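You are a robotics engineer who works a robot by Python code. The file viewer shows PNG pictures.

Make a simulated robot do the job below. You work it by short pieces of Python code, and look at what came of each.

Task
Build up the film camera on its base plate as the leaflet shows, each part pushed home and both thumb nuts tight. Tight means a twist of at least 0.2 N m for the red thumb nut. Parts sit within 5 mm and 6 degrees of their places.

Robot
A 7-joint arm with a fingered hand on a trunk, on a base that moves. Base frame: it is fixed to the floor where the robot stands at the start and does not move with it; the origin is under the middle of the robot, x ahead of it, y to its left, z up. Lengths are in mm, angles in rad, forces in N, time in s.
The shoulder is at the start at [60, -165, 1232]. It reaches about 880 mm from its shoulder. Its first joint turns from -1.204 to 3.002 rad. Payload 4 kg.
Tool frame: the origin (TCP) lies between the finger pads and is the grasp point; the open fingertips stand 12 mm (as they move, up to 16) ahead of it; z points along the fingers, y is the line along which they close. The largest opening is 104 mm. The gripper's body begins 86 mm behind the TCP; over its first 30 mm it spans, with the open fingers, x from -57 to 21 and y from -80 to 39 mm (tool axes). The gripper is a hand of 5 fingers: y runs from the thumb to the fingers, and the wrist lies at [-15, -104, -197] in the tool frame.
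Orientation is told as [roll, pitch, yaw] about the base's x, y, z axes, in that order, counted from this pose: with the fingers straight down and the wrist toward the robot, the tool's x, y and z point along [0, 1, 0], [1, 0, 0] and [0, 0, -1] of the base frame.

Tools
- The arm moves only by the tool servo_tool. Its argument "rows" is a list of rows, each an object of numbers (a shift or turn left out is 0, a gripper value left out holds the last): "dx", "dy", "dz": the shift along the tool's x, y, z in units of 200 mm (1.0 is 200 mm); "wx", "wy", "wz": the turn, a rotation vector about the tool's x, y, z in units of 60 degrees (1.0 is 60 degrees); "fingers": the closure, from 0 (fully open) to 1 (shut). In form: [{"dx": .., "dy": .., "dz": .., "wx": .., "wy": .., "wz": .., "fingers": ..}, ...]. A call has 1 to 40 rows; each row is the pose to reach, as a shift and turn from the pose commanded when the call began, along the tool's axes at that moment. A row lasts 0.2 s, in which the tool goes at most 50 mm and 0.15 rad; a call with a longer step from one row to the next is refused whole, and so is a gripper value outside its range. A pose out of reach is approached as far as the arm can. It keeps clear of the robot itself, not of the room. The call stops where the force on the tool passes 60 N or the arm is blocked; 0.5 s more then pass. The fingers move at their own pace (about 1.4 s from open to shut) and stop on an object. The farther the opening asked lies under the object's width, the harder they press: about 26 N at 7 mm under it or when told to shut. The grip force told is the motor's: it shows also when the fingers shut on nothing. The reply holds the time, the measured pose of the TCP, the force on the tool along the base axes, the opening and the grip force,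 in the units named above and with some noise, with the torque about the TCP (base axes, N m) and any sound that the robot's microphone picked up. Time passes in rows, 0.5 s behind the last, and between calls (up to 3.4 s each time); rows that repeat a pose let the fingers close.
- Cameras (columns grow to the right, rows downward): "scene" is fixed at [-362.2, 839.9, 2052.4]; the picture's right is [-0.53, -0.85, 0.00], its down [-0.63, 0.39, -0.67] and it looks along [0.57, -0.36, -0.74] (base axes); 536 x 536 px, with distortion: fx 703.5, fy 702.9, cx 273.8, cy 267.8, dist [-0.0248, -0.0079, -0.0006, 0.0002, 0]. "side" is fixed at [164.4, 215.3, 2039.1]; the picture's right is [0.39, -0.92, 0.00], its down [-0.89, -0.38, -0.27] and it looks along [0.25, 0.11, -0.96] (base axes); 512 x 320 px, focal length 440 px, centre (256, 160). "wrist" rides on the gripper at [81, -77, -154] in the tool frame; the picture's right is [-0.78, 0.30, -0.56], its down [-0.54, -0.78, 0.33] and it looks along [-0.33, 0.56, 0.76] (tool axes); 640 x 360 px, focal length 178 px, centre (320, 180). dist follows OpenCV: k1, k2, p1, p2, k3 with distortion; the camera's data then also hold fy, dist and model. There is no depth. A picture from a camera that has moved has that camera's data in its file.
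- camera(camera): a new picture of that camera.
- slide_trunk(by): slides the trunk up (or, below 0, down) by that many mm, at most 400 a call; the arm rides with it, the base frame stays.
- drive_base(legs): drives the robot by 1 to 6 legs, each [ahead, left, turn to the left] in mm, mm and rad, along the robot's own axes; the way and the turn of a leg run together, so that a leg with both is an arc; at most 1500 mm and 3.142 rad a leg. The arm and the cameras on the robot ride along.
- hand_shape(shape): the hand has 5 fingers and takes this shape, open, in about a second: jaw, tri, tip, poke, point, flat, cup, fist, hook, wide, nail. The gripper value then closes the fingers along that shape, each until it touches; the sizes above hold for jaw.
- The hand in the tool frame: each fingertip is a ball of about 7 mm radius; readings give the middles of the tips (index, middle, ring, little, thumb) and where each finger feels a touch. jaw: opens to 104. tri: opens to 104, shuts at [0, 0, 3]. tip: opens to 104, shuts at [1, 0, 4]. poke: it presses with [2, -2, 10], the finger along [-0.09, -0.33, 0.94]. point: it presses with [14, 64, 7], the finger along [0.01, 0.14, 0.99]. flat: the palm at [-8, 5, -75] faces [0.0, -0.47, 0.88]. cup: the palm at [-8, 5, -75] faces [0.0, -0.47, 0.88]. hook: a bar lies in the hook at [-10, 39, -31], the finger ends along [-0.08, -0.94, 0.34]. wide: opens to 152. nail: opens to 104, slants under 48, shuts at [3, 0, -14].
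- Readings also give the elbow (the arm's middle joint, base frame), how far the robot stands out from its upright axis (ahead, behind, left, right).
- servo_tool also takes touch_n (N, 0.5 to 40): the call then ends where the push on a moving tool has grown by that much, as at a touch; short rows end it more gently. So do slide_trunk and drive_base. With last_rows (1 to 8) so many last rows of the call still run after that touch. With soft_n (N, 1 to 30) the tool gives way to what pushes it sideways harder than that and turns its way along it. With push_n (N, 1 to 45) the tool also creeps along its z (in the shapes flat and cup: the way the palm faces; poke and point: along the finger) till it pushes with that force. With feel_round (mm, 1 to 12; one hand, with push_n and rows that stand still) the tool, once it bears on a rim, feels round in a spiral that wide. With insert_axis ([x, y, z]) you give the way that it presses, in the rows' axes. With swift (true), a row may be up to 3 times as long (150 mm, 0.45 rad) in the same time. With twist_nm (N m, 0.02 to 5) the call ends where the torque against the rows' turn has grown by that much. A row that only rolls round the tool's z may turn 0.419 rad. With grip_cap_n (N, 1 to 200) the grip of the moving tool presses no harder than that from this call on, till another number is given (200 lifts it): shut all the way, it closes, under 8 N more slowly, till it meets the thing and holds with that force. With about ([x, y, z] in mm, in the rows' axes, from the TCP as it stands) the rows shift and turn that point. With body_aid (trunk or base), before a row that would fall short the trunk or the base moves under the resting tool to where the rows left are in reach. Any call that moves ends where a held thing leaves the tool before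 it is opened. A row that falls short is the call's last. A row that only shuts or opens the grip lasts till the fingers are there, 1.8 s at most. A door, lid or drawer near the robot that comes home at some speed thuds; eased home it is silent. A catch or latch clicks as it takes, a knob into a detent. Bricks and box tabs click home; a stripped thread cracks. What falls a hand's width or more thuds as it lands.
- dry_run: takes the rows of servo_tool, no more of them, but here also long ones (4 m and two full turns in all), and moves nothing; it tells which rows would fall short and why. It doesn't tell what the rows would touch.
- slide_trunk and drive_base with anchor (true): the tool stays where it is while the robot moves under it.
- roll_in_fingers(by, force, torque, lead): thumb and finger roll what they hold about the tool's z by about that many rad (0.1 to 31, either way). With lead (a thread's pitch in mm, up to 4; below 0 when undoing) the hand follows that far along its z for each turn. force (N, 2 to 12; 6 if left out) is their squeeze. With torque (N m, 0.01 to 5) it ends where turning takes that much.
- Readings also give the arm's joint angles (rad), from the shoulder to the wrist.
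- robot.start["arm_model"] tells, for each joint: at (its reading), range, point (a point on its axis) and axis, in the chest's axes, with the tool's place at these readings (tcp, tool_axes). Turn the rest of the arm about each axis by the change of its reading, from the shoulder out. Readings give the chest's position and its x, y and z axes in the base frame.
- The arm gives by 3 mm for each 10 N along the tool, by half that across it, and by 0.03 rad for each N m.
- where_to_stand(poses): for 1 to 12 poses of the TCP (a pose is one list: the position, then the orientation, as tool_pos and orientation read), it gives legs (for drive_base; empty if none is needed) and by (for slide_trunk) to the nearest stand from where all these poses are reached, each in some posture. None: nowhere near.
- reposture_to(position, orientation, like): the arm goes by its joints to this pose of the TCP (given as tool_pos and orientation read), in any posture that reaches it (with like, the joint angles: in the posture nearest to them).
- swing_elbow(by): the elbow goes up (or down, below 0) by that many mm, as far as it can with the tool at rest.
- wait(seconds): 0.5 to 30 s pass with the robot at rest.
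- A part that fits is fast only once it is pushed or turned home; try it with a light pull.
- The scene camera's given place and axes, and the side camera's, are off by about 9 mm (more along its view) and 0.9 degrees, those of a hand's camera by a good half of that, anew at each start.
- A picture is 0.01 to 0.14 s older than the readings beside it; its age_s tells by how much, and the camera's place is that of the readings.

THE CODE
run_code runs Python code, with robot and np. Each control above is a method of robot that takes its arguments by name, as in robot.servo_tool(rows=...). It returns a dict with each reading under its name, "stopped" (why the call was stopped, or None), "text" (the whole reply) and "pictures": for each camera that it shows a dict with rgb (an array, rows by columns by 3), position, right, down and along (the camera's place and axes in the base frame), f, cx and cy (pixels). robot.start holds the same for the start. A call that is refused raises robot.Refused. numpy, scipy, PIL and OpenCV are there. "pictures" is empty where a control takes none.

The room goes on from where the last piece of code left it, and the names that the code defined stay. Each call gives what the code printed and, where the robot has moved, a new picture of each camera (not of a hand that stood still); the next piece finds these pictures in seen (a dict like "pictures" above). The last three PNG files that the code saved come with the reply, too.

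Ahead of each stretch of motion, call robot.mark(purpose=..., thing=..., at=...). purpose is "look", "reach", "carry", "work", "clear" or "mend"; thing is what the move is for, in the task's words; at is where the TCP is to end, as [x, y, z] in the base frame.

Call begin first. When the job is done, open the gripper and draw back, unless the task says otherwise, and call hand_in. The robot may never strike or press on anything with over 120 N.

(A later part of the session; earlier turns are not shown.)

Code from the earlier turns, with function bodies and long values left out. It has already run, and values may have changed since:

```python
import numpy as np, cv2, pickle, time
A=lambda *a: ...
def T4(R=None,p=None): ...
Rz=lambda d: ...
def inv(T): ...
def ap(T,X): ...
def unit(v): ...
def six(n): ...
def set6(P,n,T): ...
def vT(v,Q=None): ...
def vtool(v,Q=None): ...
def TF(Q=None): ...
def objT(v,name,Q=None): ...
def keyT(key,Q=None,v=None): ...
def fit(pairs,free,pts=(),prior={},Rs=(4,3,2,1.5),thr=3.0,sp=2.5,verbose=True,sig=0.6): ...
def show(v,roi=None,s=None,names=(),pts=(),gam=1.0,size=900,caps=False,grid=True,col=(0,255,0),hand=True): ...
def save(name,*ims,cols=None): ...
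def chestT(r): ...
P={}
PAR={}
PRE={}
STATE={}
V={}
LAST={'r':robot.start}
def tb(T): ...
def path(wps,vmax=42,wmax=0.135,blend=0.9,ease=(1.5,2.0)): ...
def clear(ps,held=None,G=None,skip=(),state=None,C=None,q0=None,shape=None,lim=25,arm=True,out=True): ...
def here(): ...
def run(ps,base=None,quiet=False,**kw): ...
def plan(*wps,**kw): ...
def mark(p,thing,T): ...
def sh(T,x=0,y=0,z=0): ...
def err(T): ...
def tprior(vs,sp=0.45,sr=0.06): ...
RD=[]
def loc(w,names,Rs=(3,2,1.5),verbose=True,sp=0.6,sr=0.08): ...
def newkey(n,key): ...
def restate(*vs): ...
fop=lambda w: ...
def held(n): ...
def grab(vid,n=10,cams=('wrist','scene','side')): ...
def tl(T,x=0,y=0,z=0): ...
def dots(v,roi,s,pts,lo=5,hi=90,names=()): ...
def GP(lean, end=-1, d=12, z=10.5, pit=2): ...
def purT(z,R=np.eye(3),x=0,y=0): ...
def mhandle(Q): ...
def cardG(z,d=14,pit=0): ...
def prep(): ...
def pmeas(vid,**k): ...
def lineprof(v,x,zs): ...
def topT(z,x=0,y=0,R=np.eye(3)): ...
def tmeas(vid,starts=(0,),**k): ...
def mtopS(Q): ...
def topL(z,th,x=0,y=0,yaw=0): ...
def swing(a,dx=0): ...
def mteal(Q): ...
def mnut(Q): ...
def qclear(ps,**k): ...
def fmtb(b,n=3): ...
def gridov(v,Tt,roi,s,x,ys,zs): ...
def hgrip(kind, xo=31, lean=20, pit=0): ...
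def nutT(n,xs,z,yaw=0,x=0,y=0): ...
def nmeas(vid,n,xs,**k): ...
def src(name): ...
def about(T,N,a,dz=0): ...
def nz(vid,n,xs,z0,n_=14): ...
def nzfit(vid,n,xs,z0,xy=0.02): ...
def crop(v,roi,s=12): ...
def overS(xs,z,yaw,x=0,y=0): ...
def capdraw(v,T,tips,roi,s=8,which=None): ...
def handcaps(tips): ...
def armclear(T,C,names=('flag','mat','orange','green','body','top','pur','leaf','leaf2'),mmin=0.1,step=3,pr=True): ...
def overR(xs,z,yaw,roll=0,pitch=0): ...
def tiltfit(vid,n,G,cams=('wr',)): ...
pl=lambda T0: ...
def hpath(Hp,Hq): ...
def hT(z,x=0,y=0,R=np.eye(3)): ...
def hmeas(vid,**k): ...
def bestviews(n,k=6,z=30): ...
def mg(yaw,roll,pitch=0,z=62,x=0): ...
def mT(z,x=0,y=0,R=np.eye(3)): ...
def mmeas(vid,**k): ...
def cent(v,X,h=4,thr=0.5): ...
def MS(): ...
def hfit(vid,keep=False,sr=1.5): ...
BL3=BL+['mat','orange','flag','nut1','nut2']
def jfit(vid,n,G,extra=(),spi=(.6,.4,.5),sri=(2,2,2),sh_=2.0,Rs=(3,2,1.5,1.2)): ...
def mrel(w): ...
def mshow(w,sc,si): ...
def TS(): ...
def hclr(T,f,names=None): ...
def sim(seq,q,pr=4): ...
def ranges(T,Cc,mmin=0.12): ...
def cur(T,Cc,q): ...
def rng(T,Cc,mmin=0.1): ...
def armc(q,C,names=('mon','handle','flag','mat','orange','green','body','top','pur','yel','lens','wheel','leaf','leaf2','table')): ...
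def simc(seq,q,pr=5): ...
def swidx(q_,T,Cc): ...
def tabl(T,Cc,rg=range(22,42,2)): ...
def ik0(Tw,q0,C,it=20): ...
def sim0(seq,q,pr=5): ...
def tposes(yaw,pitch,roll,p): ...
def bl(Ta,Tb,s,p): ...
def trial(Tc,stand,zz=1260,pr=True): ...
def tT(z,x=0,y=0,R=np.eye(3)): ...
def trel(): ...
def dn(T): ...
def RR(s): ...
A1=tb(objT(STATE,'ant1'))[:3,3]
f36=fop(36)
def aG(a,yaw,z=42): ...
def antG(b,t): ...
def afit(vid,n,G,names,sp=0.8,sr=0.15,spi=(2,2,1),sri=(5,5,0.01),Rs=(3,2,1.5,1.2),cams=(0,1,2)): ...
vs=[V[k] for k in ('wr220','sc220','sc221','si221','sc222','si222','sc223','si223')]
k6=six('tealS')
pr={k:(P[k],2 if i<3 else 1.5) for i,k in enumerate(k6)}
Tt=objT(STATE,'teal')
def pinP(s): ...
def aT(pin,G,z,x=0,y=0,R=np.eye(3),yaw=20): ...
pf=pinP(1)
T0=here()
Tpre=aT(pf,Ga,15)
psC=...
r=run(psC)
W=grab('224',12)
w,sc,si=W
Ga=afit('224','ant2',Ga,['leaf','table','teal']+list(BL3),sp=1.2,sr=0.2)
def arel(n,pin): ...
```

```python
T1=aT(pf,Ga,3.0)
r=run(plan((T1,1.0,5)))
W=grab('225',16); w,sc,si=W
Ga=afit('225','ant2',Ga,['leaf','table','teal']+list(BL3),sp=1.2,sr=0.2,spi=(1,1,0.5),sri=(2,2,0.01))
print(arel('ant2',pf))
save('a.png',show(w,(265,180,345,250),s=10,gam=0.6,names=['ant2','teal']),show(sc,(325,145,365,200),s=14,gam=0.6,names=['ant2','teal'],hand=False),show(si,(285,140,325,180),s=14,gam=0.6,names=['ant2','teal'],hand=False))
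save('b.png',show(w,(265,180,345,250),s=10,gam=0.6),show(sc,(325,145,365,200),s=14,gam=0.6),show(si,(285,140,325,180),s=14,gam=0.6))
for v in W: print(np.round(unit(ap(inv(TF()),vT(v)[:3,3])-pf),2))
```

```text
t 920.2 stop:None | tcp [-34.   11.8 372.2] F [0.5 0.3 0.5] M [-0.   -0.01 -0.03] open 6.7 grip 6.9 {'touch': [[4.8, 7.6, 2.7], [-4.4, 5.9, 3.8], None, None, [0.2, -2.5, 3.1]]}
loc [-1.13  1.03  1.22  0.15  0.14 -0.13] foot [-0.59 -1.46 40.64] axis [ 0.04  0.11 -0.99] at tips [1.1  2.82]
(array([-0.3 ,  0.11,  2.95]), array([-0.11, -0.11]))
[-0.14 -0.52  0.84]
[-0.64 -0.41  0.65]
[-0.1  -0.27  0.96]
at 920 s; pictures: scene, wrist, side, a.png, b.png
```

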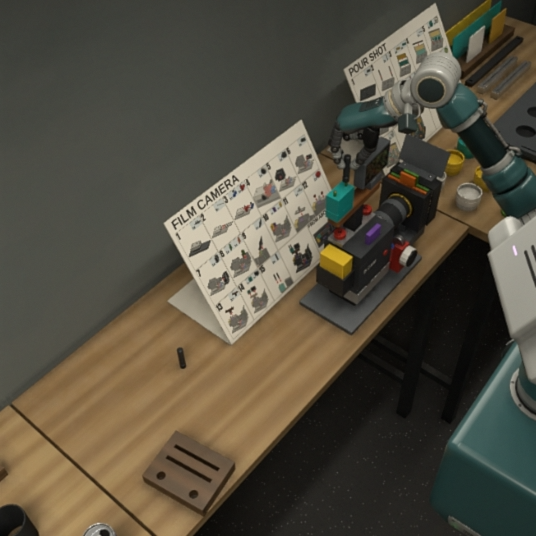

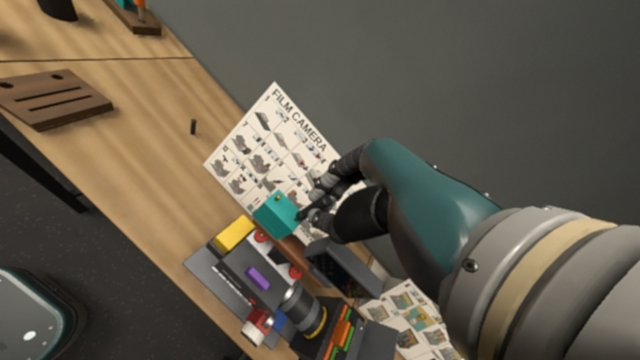

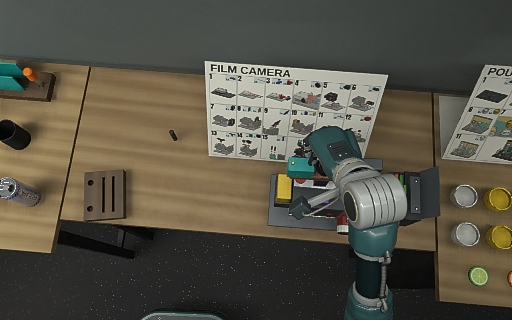

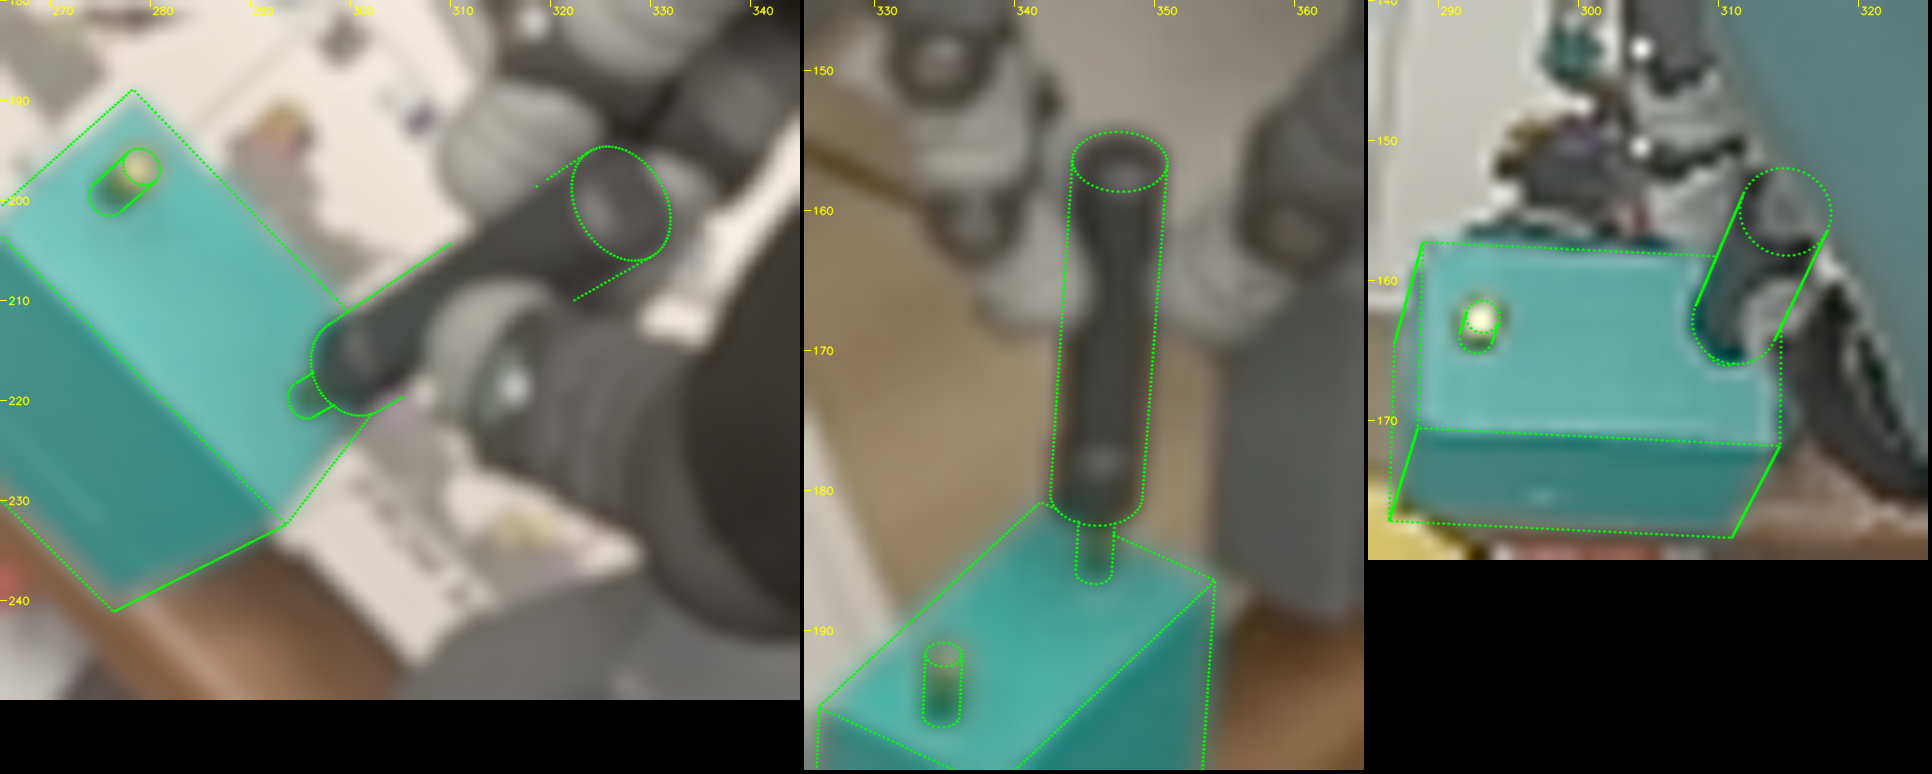

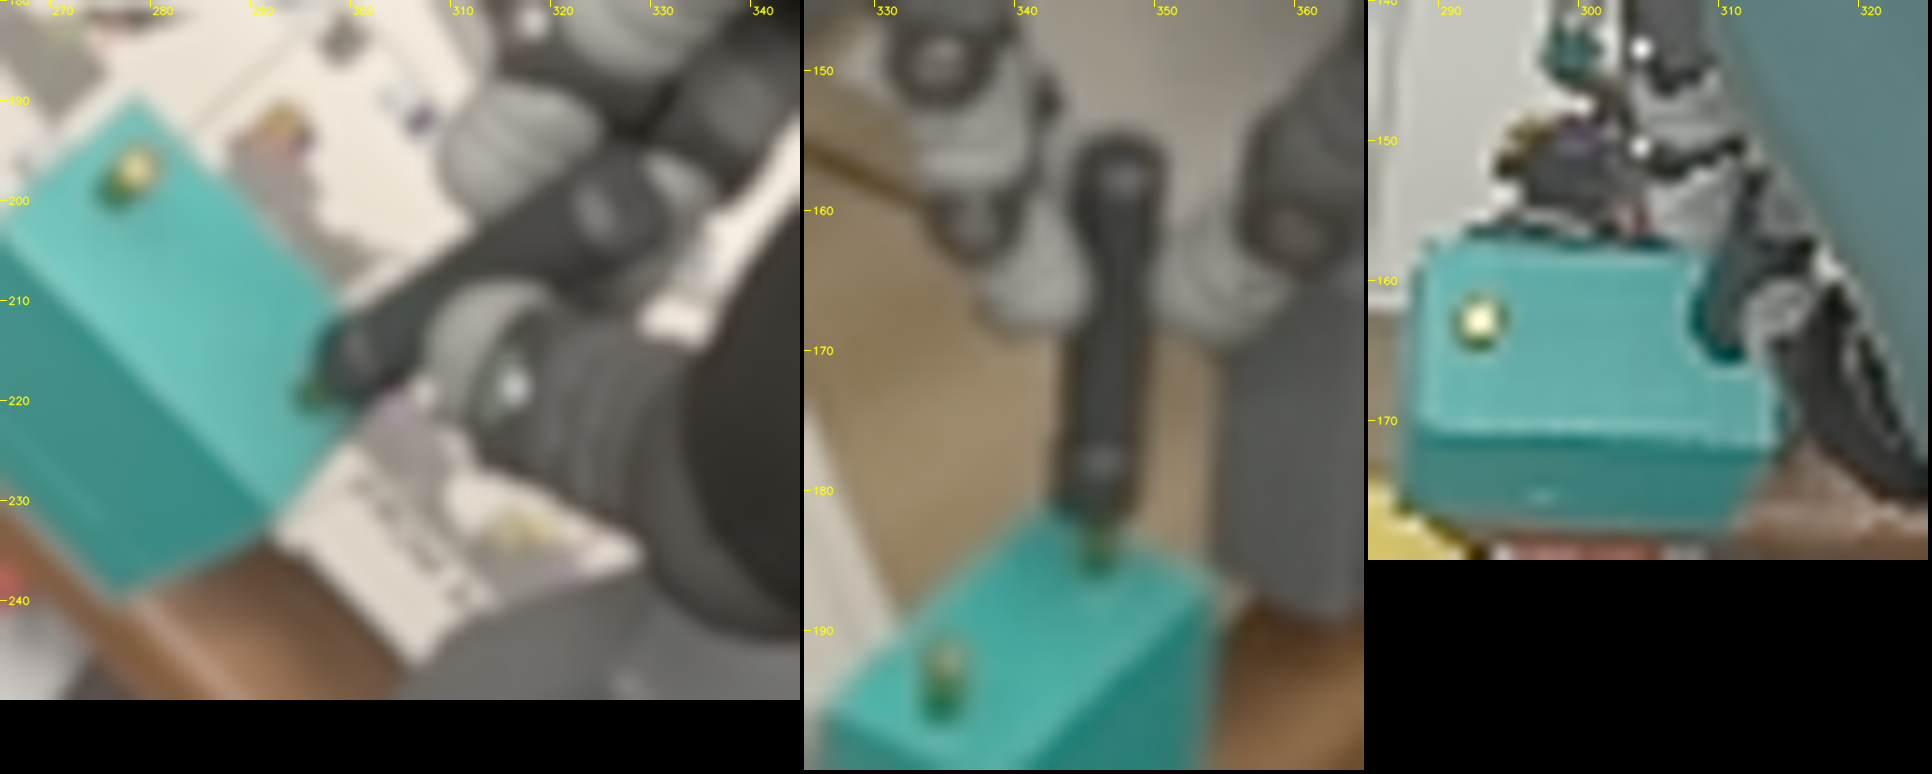

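```python
T0=here()
zs=[-0.6,-1.2,-1.9,-2.6,-3.3,-4.0,-4.8,-5.8,-7,-8.2,-9.4,-10.6,-11.6,-12.5,-13.3,-14.1,-14.9,-15.7,-16.5]
ps=[(sh(T0,0.5*min(1,(i+1)/2),-0.4*min(1,(i+1)/2),z),1.0) for i,z in enumerate(zs)]
r=run(ps,touch_n=2.2)
W=grab('226',16); w,sc,si=W
Ga=afit('226','ant2',Ga,['leaf','table','teal']+list(BL3),sp=1.2,sr=0.2,spi=(1,1,1),sri=(3,3,0.01))
print(arel('ant2',pf))
save('a.png',show(w,(265,180,345,250),s=10,gam=0.6,names=['ant2','teal']),show(sc,(325,145,365,200),s=14,gam=0.6,names=['ant2','teal'],hand=False),show(si,(285,140,325,180),s=14,gam=0.6,names=['ant2','teal'],hand=False))
save('b.png',show(w,(265,180,345,250),s=10,gam=0.6),show(sc,(325,145,365,200),s=14,gam=0.6),show(si,(285,140,325,180),s=14,gam=0.6))
```

```text
t 923.8 stop:stopped in row 15: the force on the tool changed by as much as was asked; the commanded pose now lies on the row's line, as far along as the tool got | tcp [-34.1  11.  359.8] F [0.5 0.2 1.7] M [-0.01 -0.02  0.03] open 5.2 grip 7.7 {'touch': [[5.5, 8.1, 3.1], [-4.3, 5.6, 4.2], None, None, [-0.4, -3.1, 2.8]], 'heard': 'snap', 'stopped in row 15': "the force on the tool changed by as much as was asked; the commanded pose now lies on the row's line, as far along as the tool got"}
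loc [-1.16  0.93  0.31 -0.06  0.21 -0.08] foot [-0.58 -1.46 40.52] axis [ 0.05  0.12 -0.99] at tips [1.14 3.06]
(array([-0.  , -0.51, -7.51]), array([-0.26,  0.21]))
at 924 s; pictures: scene, wrist, side, a.png, b.png
```

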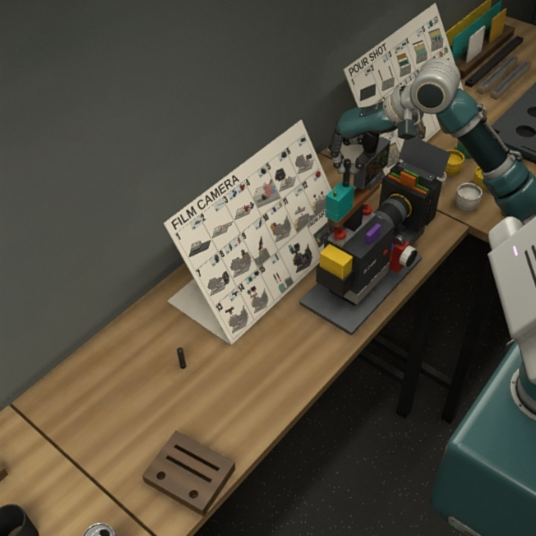

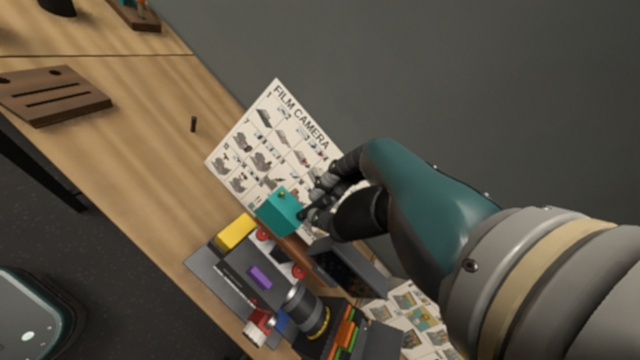

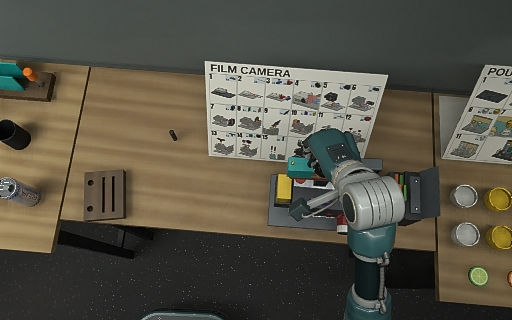

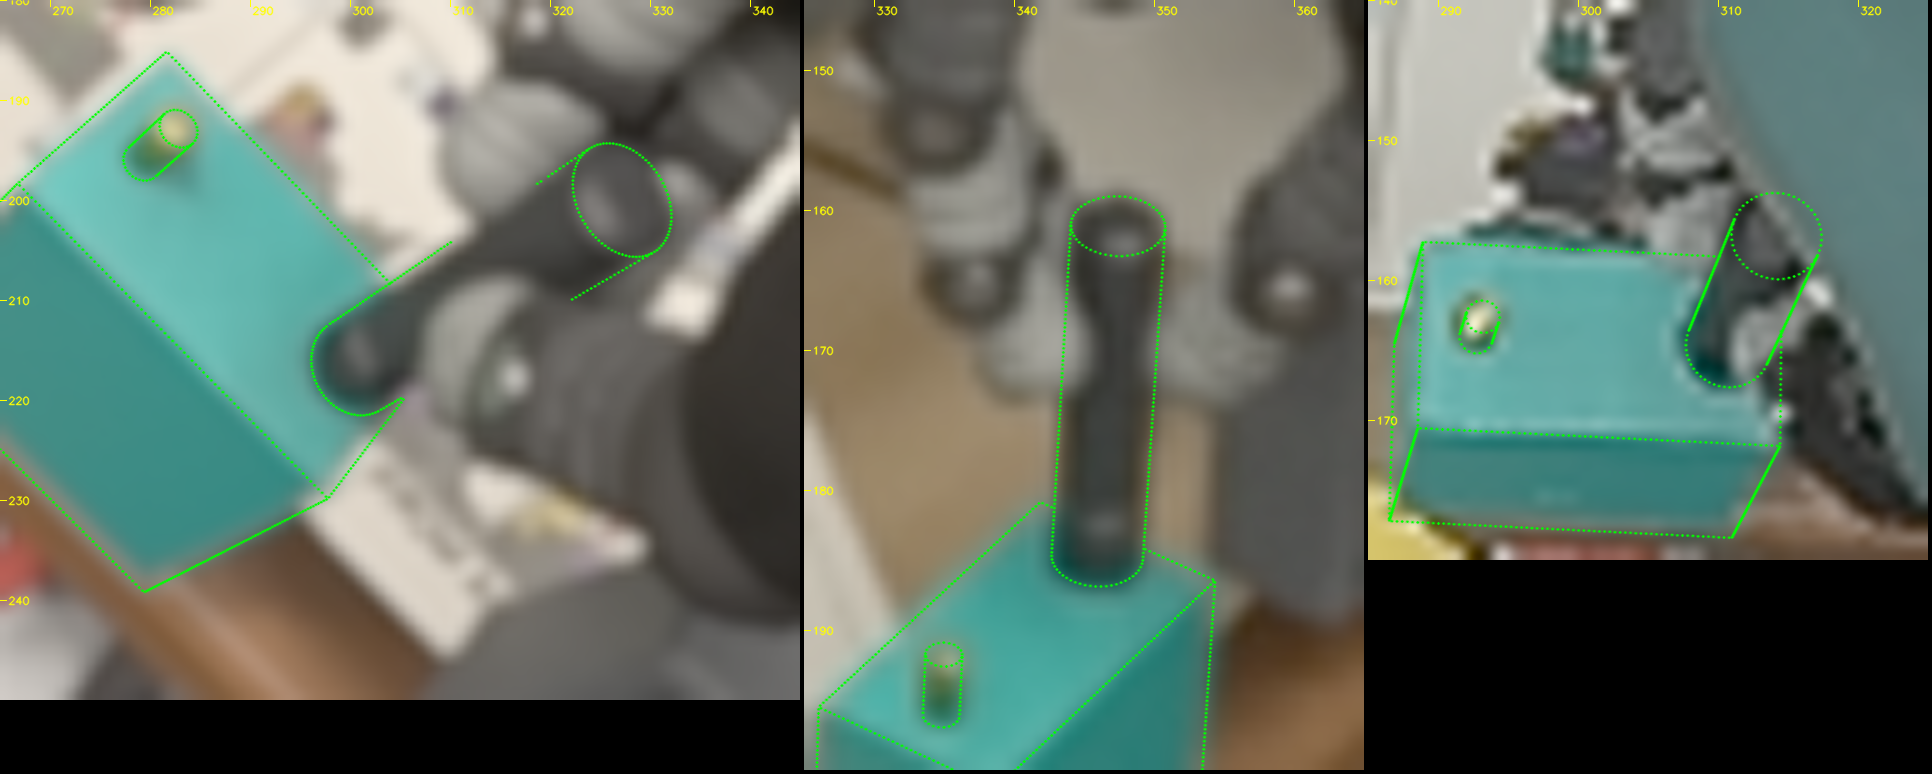

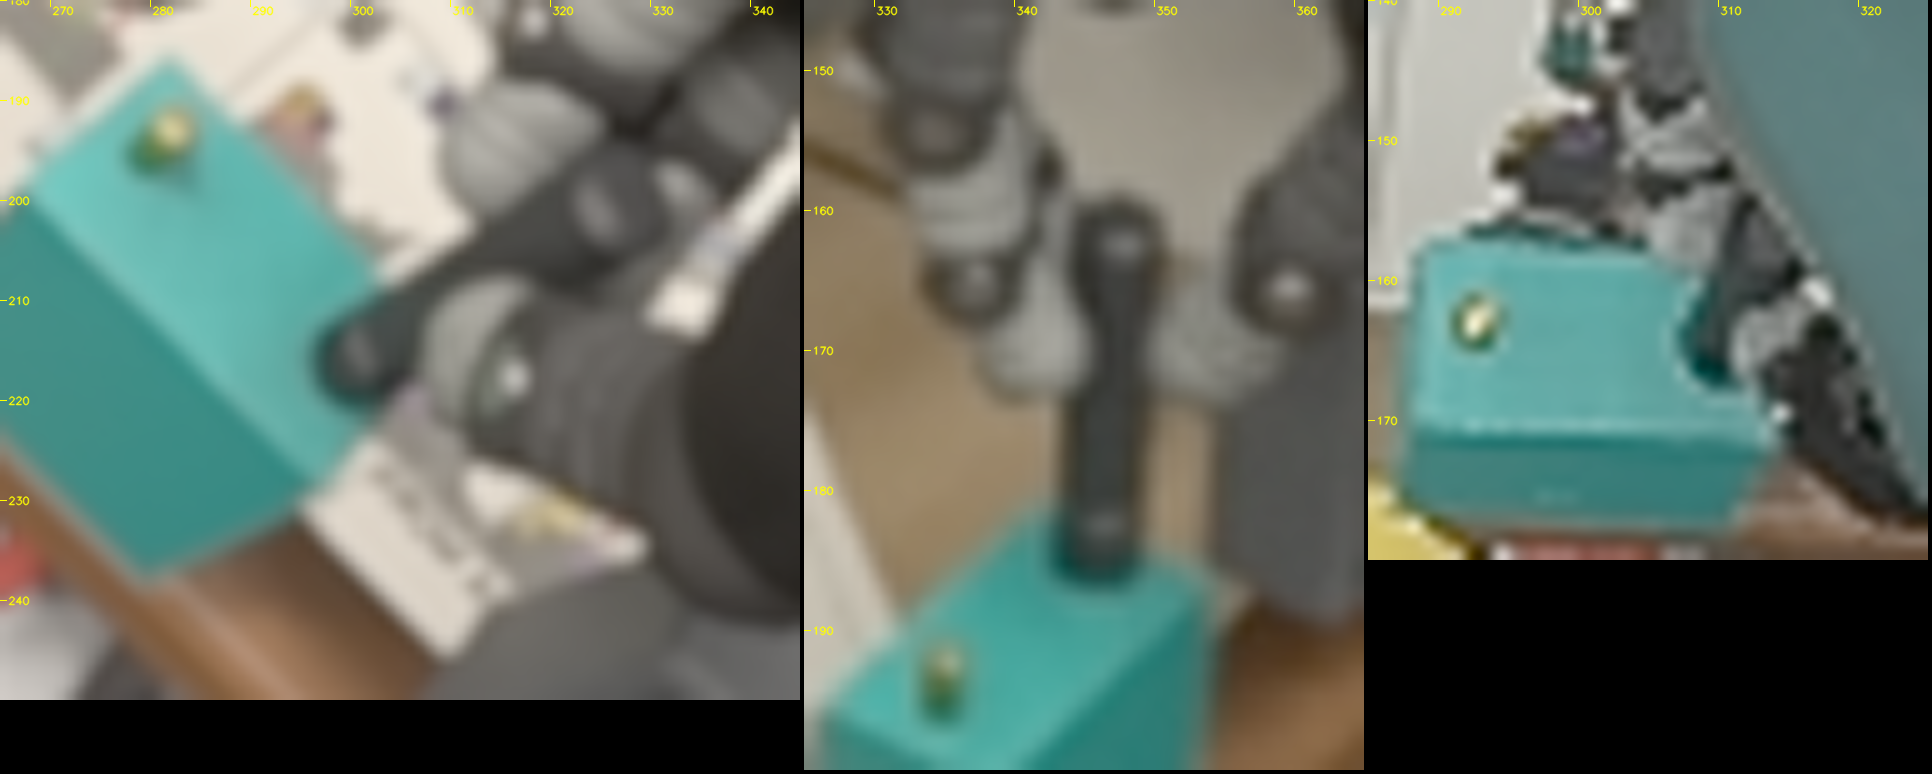

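```python
mark('work','antenna',here())
T0=here()
r=run([(sh(T0,0,0,-0.7*i),1.0) for i in range(1,8)],touch_n=5)
W=grab('227',12); w,sc,si=W
Ga=afit('227','ant2',Ga,['leaf','table','teal']+list(BL3),sp=1.2,sr=0.2,spi=(1,1,1.5),sri=(3,3,0.01))
print(arel('ant2',pf))
print(type(RD[0]), RD[0].keys() if isinstance(RD[0],dict) else len(RD[0]))
seen_=set()
for k,v in V.items():
    rr=v.get('r',{})
    if rr.get('heard') and rr['t'] not in seen_: seen_.add(rr['t']); print(k,rr['t'],rr['heard'],np.round(tb(v['tool'])[:3,3]))
```

```text
t 925.6 stop:stopped in row 7: the force on the tool changed by as much as was asked; the commanded pose now lies on the row's line, as far along as the tool got | tcp [-33.9  10.7 360.7] F [ 0.  -0.3  2.2] M [0.03 0.01 0.02] open 4.6 grip 9.5 {'touch': [[5.5, 8.2, 2.3], [-5.4, 6.0, 4.9], None, None, [0.9, -2.6, 3.0]], 'stopped in row 7': "the force on the tool changed by as much as was asked; the commanded pose now lies on the row's line, as far along as the tool got"}
loc [-1.38  0.77  0.36  0.1   0.16 -0.09] foot [-0.32 -1.18 40.46] axis [ 0.04  0.11 -0.99] at tips [1.37 3.14]
(array([ 0.01, -0.57, -7.56]), array([-0.22,  0.08]))
<class 'dict'> dict_keys(['stand', 'q', 'T', 'cam', 'F', 'trunk', 'C', 't'])
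wr74 241.8 snap [ -6.  -4. 166.]
wr226 923.8 snap [-35.  10. 361.]
at 926 s; pictures: scene, wrist, side
```

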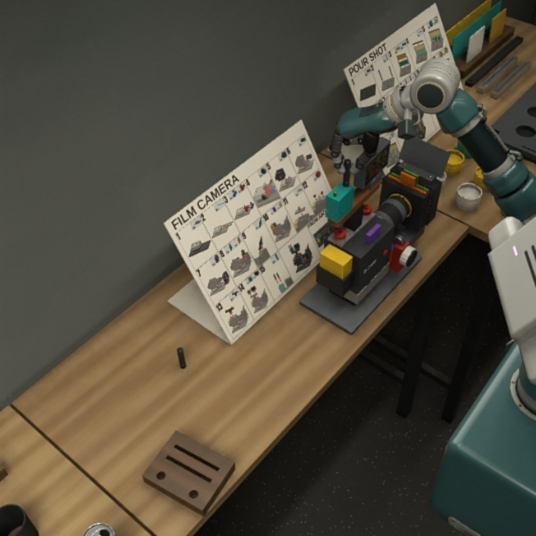

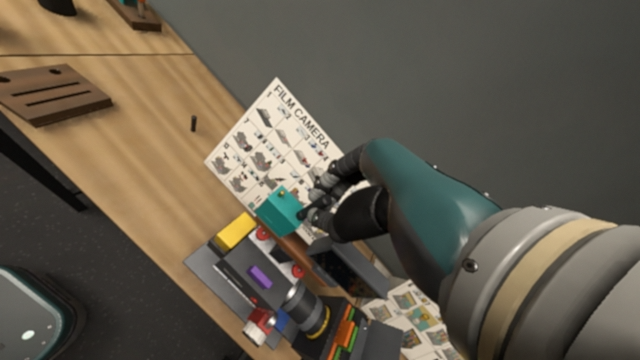

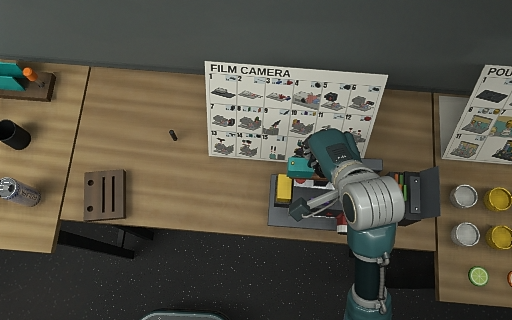

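```python
Ta=here()@held('ant2'); set6(P,'ant2F',tb(Ta)); PAR['ant2F']='tab'; PRE.pop('ant2F',None); STATE['ant2']='ant2F'
T0=here(); C5=chestT(LAST['r']); qn=np.array(LAST['r']['joint angles'])
def aG(a,yaw,z=42): return tl(tposes(yaw,0,0,(a[0],a[1],z)),-0.8,-3.5,0)
Tg1=aG(A1,20)
T1=sh(tl(T0,0,1.5,0),0,0,1.5)
ps0=[(sh(T0,0,0,0.5),0.9),(sh(T0,0,0,1.0),0.78),(T1,fop(38)),(T1,fop(38))]
psR=path([(T1,fop(38)),(sh(tl(T1,22,0,0),0,0,26),fop(38),16),(bl(T1,Tg1,0.5,(-230,50,355)),fop(38)),(sh(Tg1,0,-8,170),f36),(sh(Tg1,0,0,40),f36,35)])
clear(psR,shape='tri',lim=50,arm=False)
qa=sim0([(T,C5) for T,f in psR],qn,40)
mark('clear','antenna',T1)
r=run(ps0); print(r.get('touch'),r['fingertips'])
assert not r.get('touch')
mark('reach','antenna',Tg1)
psR=path([(here(),fop(38)),(sh(tl(T1,22,0,0),0,0,26),fop(38),16),(bl(T1,Tg1,0.5,(-230,50,355)),fop(38)),(sh(Tg1,0,-8,170),f36),(sh(Tg1,0,0,40),f36,35)])
r=run(psR)
W=grab('228',16); w,sc,si=W
loc(w,['leaf','table','ant1','base'],sp=1.5,sr=0.2); err(psR[-1][0])
save('a.png',show(w,(240,150,380,270),s=6,gam=0.6,names=['ant1']),show(sc,(320,150,365,225),s=12,gam=0.6),show(si,(280,145,325,185),s=12,gam=0.6))
print(r['fingertips'])
```

```text
clear(18): ant2 12(idx@0), ant1 20(idx@17), teal 34(thumb@0), mon 38(thumb@0)
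   0 el [  61. -333.  333.] idx 23 clr 172 mon [ 0.72  1.   -0.02  1.72  1.25 -1.59 -0.06] m 0.42 e 0.000
   17 el [-161. -216.  248.] idx 23 clr 122 yel [ 0.85  0.25 -0.78  1.18  0.53 -1.09  0.29] m 0.65 e 0.000
 worst (99, 'teal', 10)
t 927.8 stop:None | tcp [-33.6  12.  362.5] F [-0.3 -0.2  0.5] M [0.   0.01 0.03] open 38.0 grip 0.0 
None [[8.9, 25.8, 4.6], [-8.3, 25.7, 3.9], [-25.1, -6.5, -54.7], [-36.3, -8.0, -61.4], [-0.4, -26.9, 3.2]]
t 931.8 stop:None | tcp [-379.8  146.    79.8] F [-0.1  0.1  0.6] M [0.02 0.   0.01] open 37.4 grip 0.1 
loc [ 2.04  1.66  0.31 -0.04 -0.35 -0.09]
err tool axes [0.21 0.23 2.5 ] [ 0.02 -0.53  0.05]
[[9.3, 25.2, 4.0], [-9.2, 25.6, 3.9], [-25.1, -6.5, -54.7], [-36.3, -8.0, -61.4], [-0.4, -26.9, 3.2]]
at 932 s; pictures: scene, wrist, side, a.png
```

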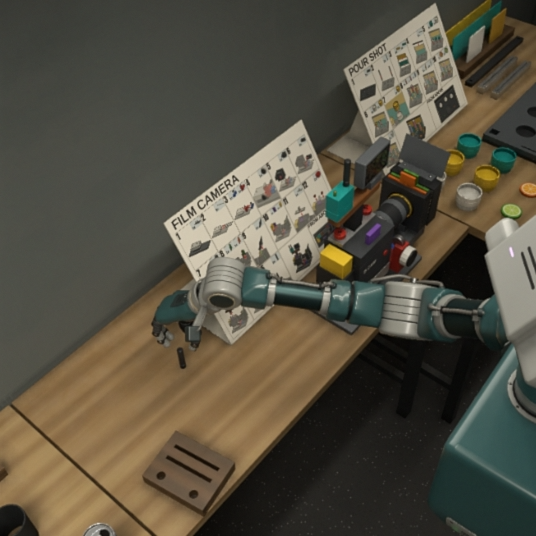

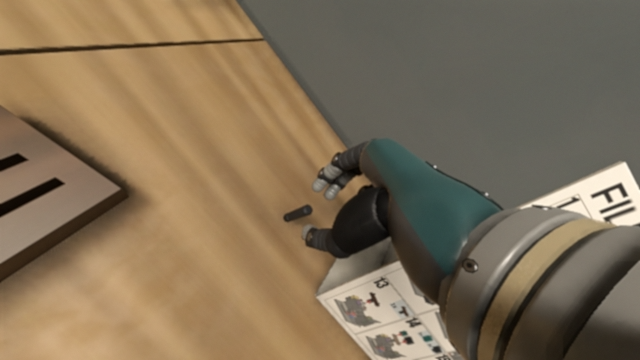

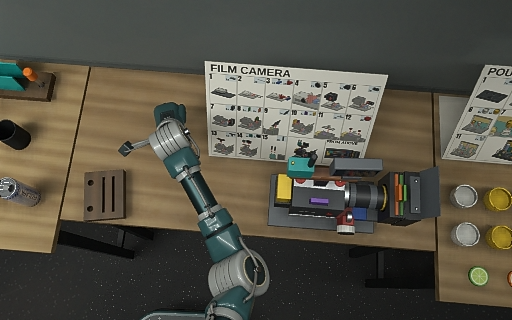

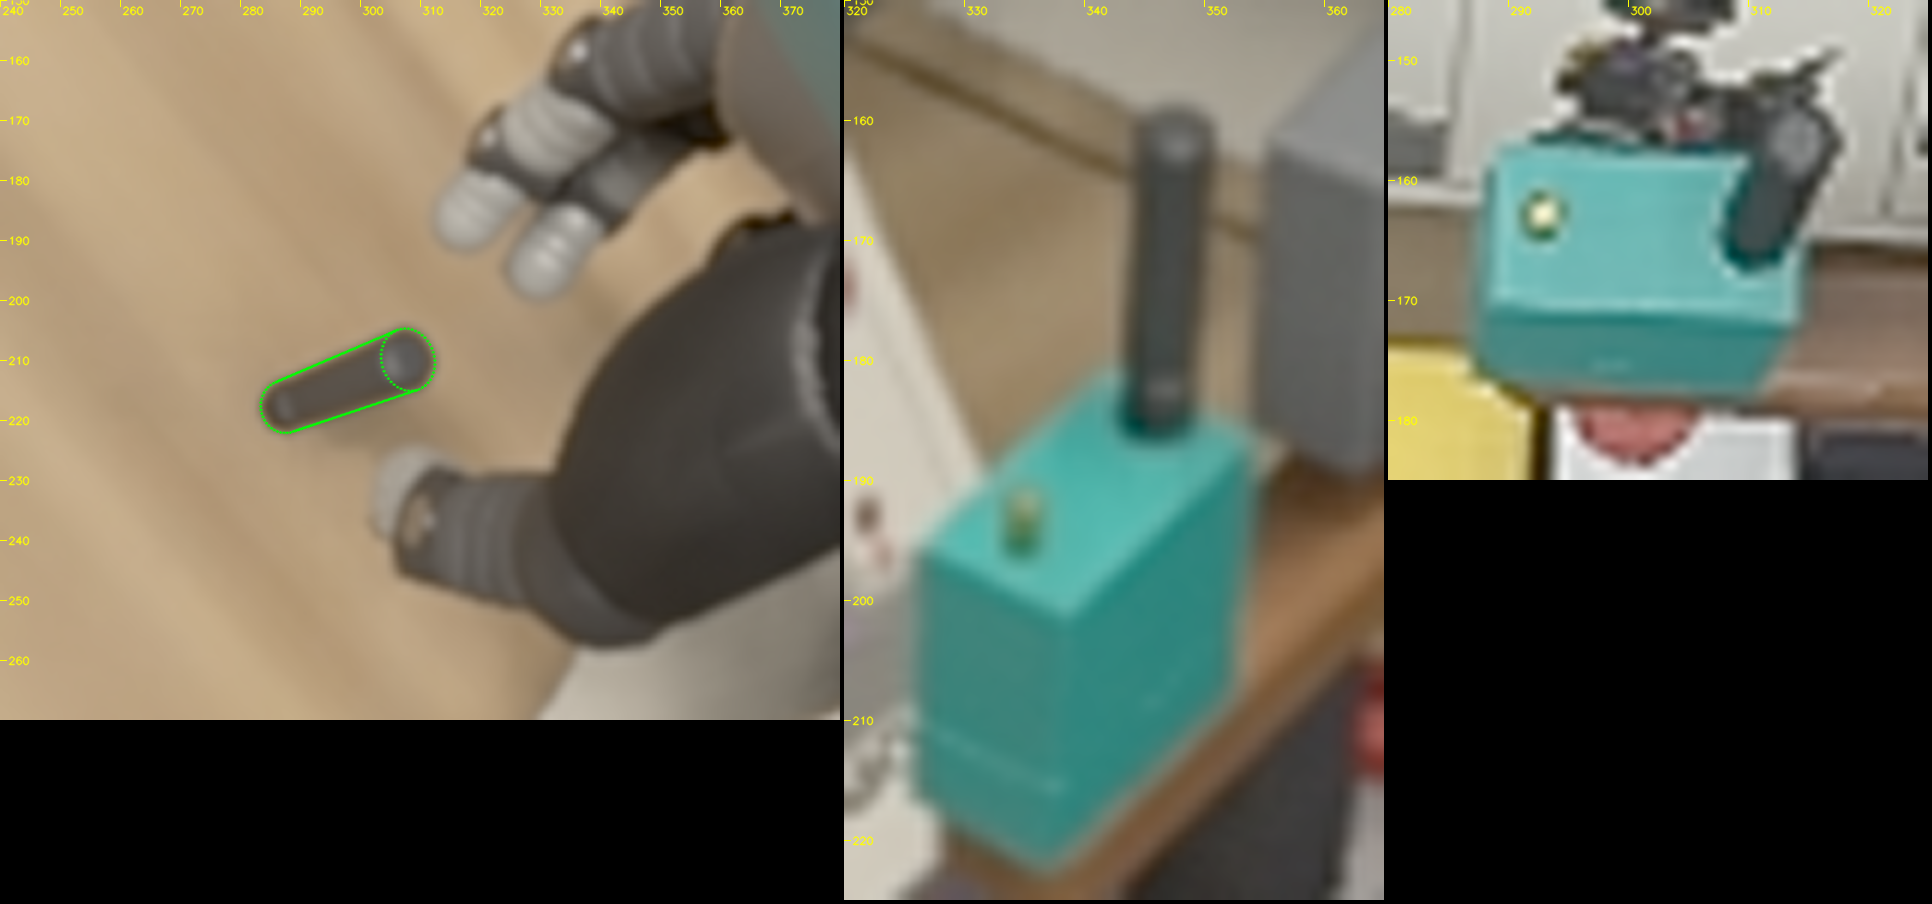

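```python
ps=plan((sh(Tg1,0,0,20),fop(32),10),(Tg1,fop(27),8))
r=run(ps)
W=grab('229',12); w,sc,si=W
loc(w,['leaf','table','ant1','base'],sp=1.2,sr=0.2); err(Tg1)
pa=(inv(here())@objT(STATE,'ant1')); print(np.round(pa,2)); print(r['fingertips'])
save('a.png',show(w,(270,160,370,260),s=8,gam=0.6,names=['ant1'],pts=[ap(here(),A(*p)) for p in np.array(r['fingertips'])[[0,1,4]]]))
```

```text
t 933.3 stop:None | tcp [-381.9  147.4   42.7] F [-0.2  0.6 -0.5] M [ 0.    0.   -0.01] open 26.8 grip 0.2 
loc [ 0.92  1.36  0.79  0.03 -0.02  0.03]
err tool axes [-1.53  0.41 -0.23] [0.25 0.15 0.01]
[[-0.94 -0.34  0.    2.23]
 [-0.34  0.94 -0.    3.27]
 [-0.   -0.   -1.   42.22]
 [ 0.    0.    0.    1.  ]]
[[9.3, 20.5, 4.4], [-8.7, 20.4, 3.7], [-25.1, -6.5, -54.7], [-36.5, -8.2, -61.9], [0.4, -23.1, 3.2]]
at 933 s; pictures: scene, wrist, side, a.png
```

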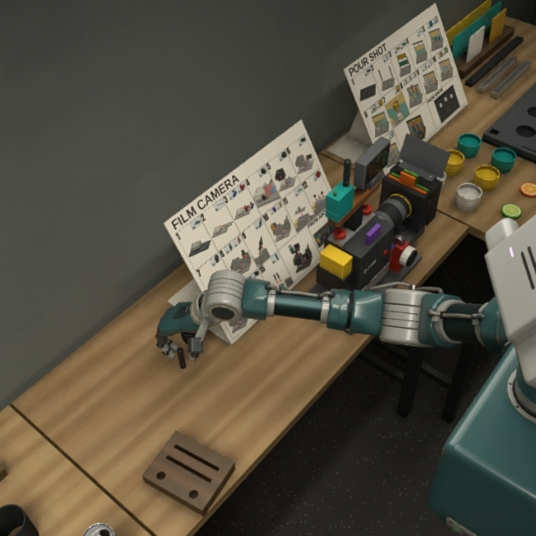

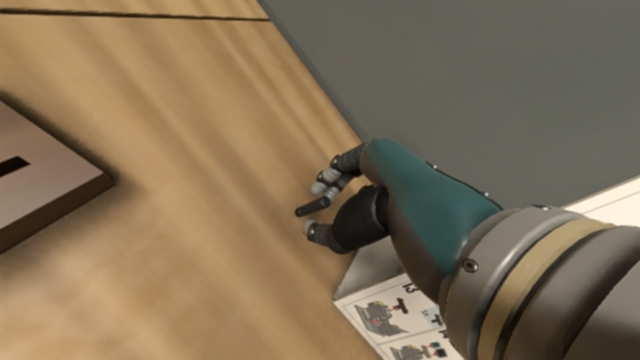

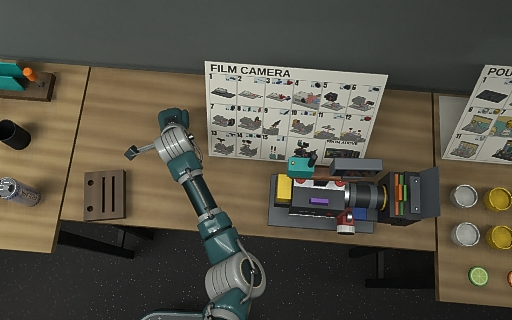

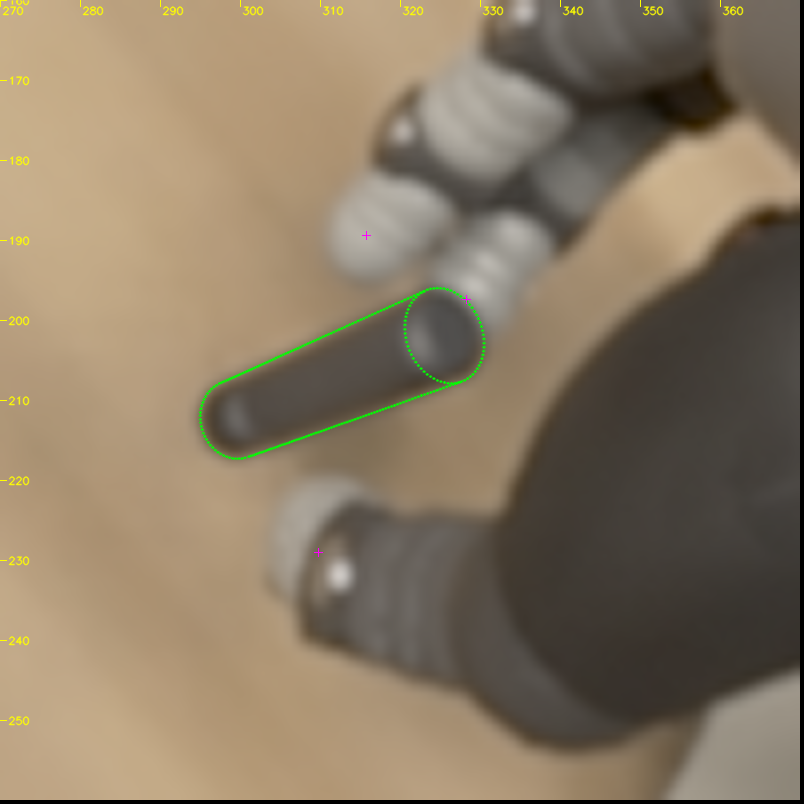

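```python
T0=here(); T1=tl(T0,1.5,0.3,0)
r=run([(T1,fop(22)),(T1,fop(17)),(T1,fop(12)),(T1,1.0),(T1,1.0),(T1,1.0)],grip_cap_n=10)
print(r['fingertips'])
W=grab('230',12); w,sc,si=W
Gb=afit('230','ant1',antG((0.3,1.5,41.5),(1.0,3.6,3)),['leaf','table','base'],spi=(3,3,0.7))
save('a.png',show(w,(280,170,360,250),s=10,gam=0.6,names=['ant1'],hand=False),show(sc,(155,320,205,375),s=14,gam=0.6,names=['ant1'],hand=False))
```

```text
t 936.2 stop:None | tcp [-383.2  147.2   42. ] F [ 0.  -0.2  0.7] M [-0.02  0.03  0.02] open 6.1 grip 10.6 {'mean force': [0.19, 0.16, 0.19], 'touch': [[5.9, 8.2, 4.1], [-5.3, 5.0, 3.4], None, None, [1.5, -3.6, 1.9]]}
[[9.1, 11.0, 3.6], [-9.2, 7.1, 2.8], [-24.2, -6.7, -59.1], [-34.1, -7.8, -66.1], [-0.5, -8.7, 2.0]]
loc [-0.02  1.25  0.73  0.03 -0.11 -0.04] foot [-0.71  0.66 41.63] axis [ 0.05  0.06 -1.  ] at tips [1.26 2.87]
at 936 s; pictures: scene, wrist, side, a.png
```

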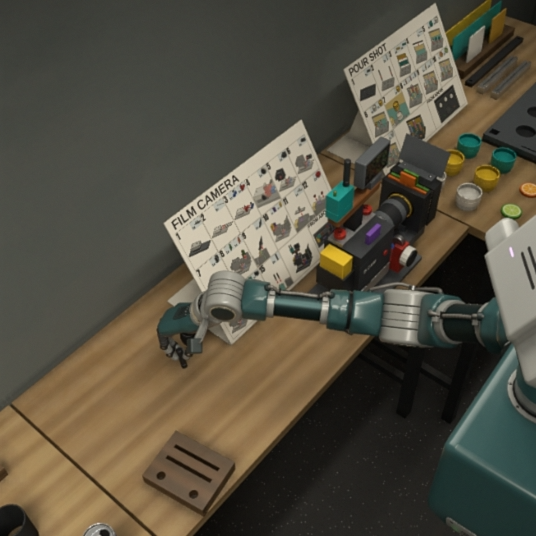

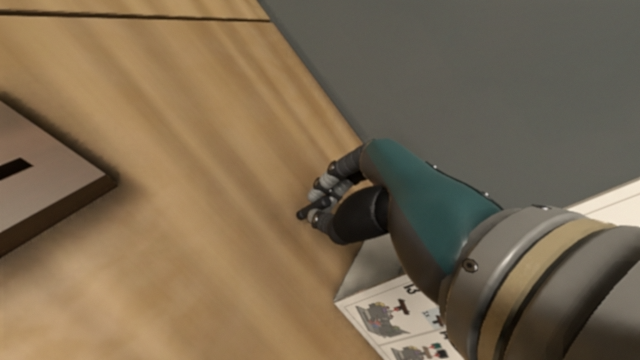

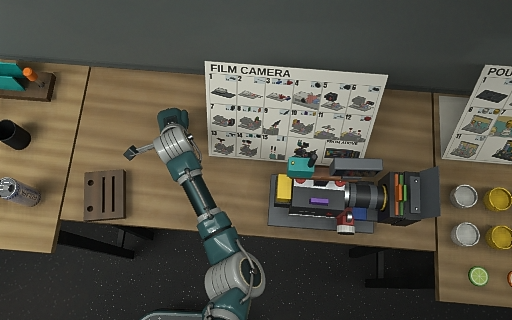

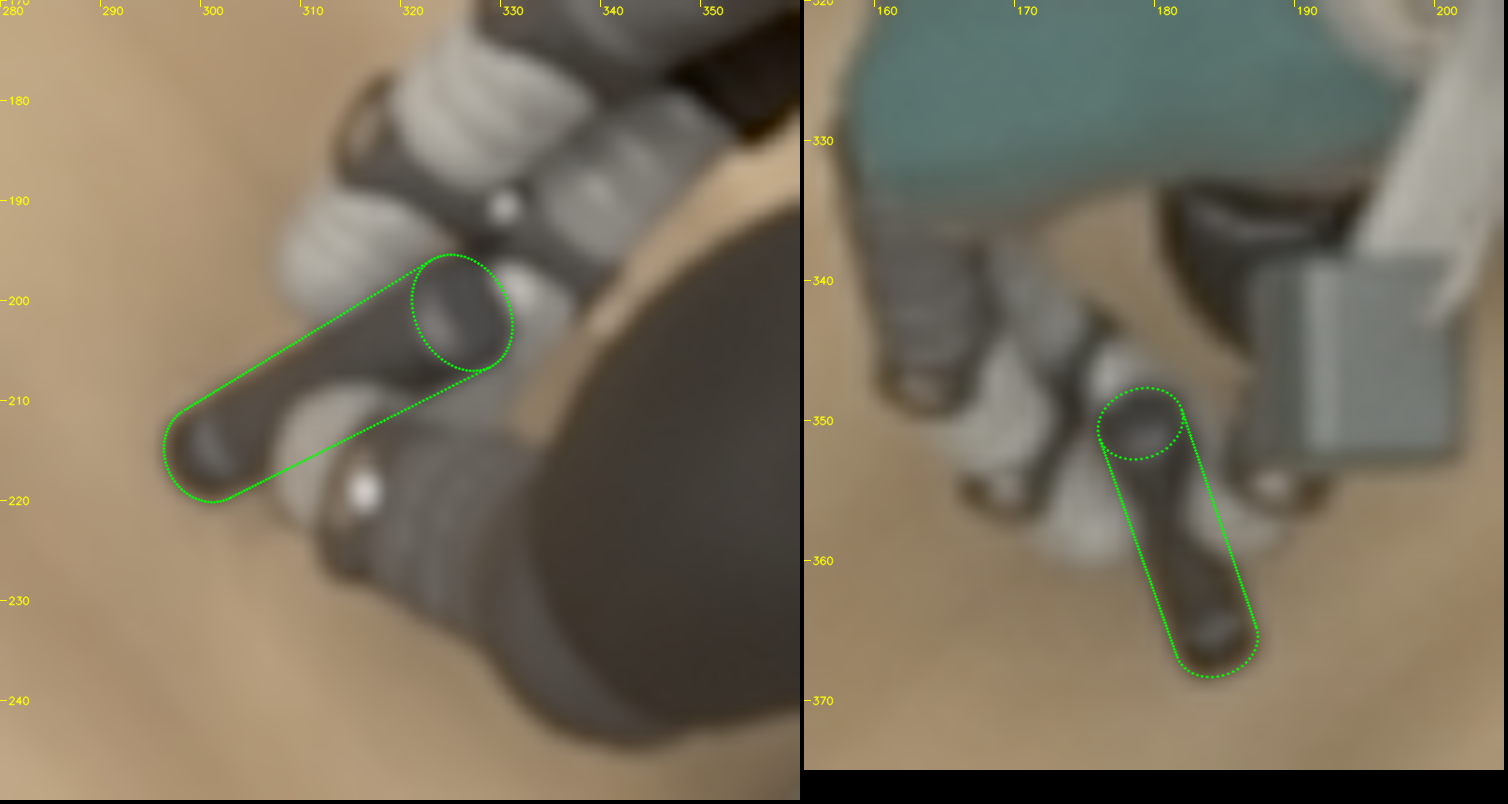

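```python
old=pinP(-1); newkey('teal','tealS2'); k6=six('tealS2')
vs=[V[k] for k in ('sc228','si228','sc229','si229','sc230','si230')]; vo=[V[k] for k in ('sc221','si221','sc222','si222','sc223','si223')]
for v in vs: v['state']['teal']='tealS2'
newkey('teal','tealS1b'); STATE['teal']='tealS2'
for v in vo: v['state']['teal']='tealS1b'
for key,vv in (('tealS1b',vo),('tealS2',vs)):
    pr={k:(P[k],1.0 if i<3 else 0.7) for i,k in enumerate(six(key))}
    fit([(v,['teal']) for v in vv],list(pr),prior=pr,Rs=(2,1.5,1.2),sp=1.5,verbose=False)
    print(key,np.round(ap(tb(keyT(key)),A(-17.96,0,63.26)),2))
d_=ap(tb(keyT('tealS2')),A(-17.96,0,63.26))-ap(tb(keyT('tealS1b')),A(-17.96,0,63.26)); print(old,d_)
STATE['teal']='tealS'
pr_=old+A(0.2,-0.5,0); T0=here(); Tpre=aT(pr_,Gb,10)
mark('carry','antenna',aT(pr_,Gb,-8))
psC=plan((sh(T0,0,0,14),1.0,7),(sh(T0,0,-10,150),1.0),(bl(T0,Tpre,0.7,(-255,55,380)),1.0),(sh(Tpre,-28,0,16),1.0,35),(Tpre,1.0,14))
clear(psC,held='ant1',G=Gb,shape='tri',lim=50,arm=False)
clear([(aT(pr_,Gb,-8),1.0),(aT(pr_,Gb,-8),fop(38))],shape='tri',lim=50,arm=False,skip=['ant1'])
qb=sim0([(T,chestT(LAST['r'])) for T,f in psC],np.array(LAST['r']['joint angles']),40)
```

```text
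tealS1b [-72.34  12.66 328.57]
tealS2 [-72.33  12.77 328.58]
[-72.02  12.95 328.19] [0.   0.11 0.01]
clear(20): table* 3(HELD@0), teal* 10(HELD@19), ant2 14(mid@19), ant2* 24(HELD@19), table 34(idx@0), teal 42(mid@19), leaf 48(palm@0)
clear(2): ant2 14(mid@0), teal 23(idx@0)
   0 el [-172. -222.  238.] idx 23 clr 121 yel [ 0.81  0.22 -0.77  1.1   0.51 -1.01  0.25] m 0.62 e 0.000
   19 el [  42. -304.  336.] idx 24 clr 170 mon [ 0.83  0.93 -0.08  1.74  1.2  -1.71  0.01] m 0.29 e 0.000
 worst (102, 'teal', 8)
at 936 s; pictures: none, as the robot has not moved
```

```python
r=run(psC); print(r['fingertips'])
W=grab('231',16); w,sc,si=W
Gb=afit('231','ant1',Gb,['leaf','table','teal']+list(BL3),sp=1.5,sr=0.2)
print(arel('ant1',old))
save('a.png',show(w,(270,180,350,250),s=10,gam=0.6,names=['ant1','teal']),show(sc,(318,150,358,205),s=14,gam=0.6,names=['ant1','teal'],hand=False),show(si,(275,140,315,180),s=14,gam=0.6,names=['ant1','teal'],hand=False))
save('b.png',show(w,(270,180,350,250),s=10,gam=0.6),show(sc,(318,150,358,205),s=14,gam=0.6),show(si,(275,140,315,180),s=14,gam=0.6))
```

```text
t 940.7 stop:None | tcp [-69.2   6.5 379.9] F [-0.2  0.5  0.4] M [0.02 0.02 0.01] open 4.8 grip 10.1 {'touch': [[6.5, 7.8, 4.2], [-4.9, 4.8, 2.3], None, None, [-0.5, -4.1, 2.9]]}
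[[9.1, 11.0, 3.6], [-8.9, 6.7, 3.5], [-24.8, -3.7, -66.9], [-36.9, -6.6, -70.8], [-0.5, -8.7, 2.0]]
loc [-0.46  1.82  0.34  0.08  0.18 -0.15] foot [ 0.35 -0.2  41.41] axis [ 0.03  0.07 -1.  ] at tips [1.31 2.35]
(array([-0.39, -3.47, 10.25]), array([1.18, 1.06]))
at 941 s; pictures: scene, wrist, side, a.png, b.png
```

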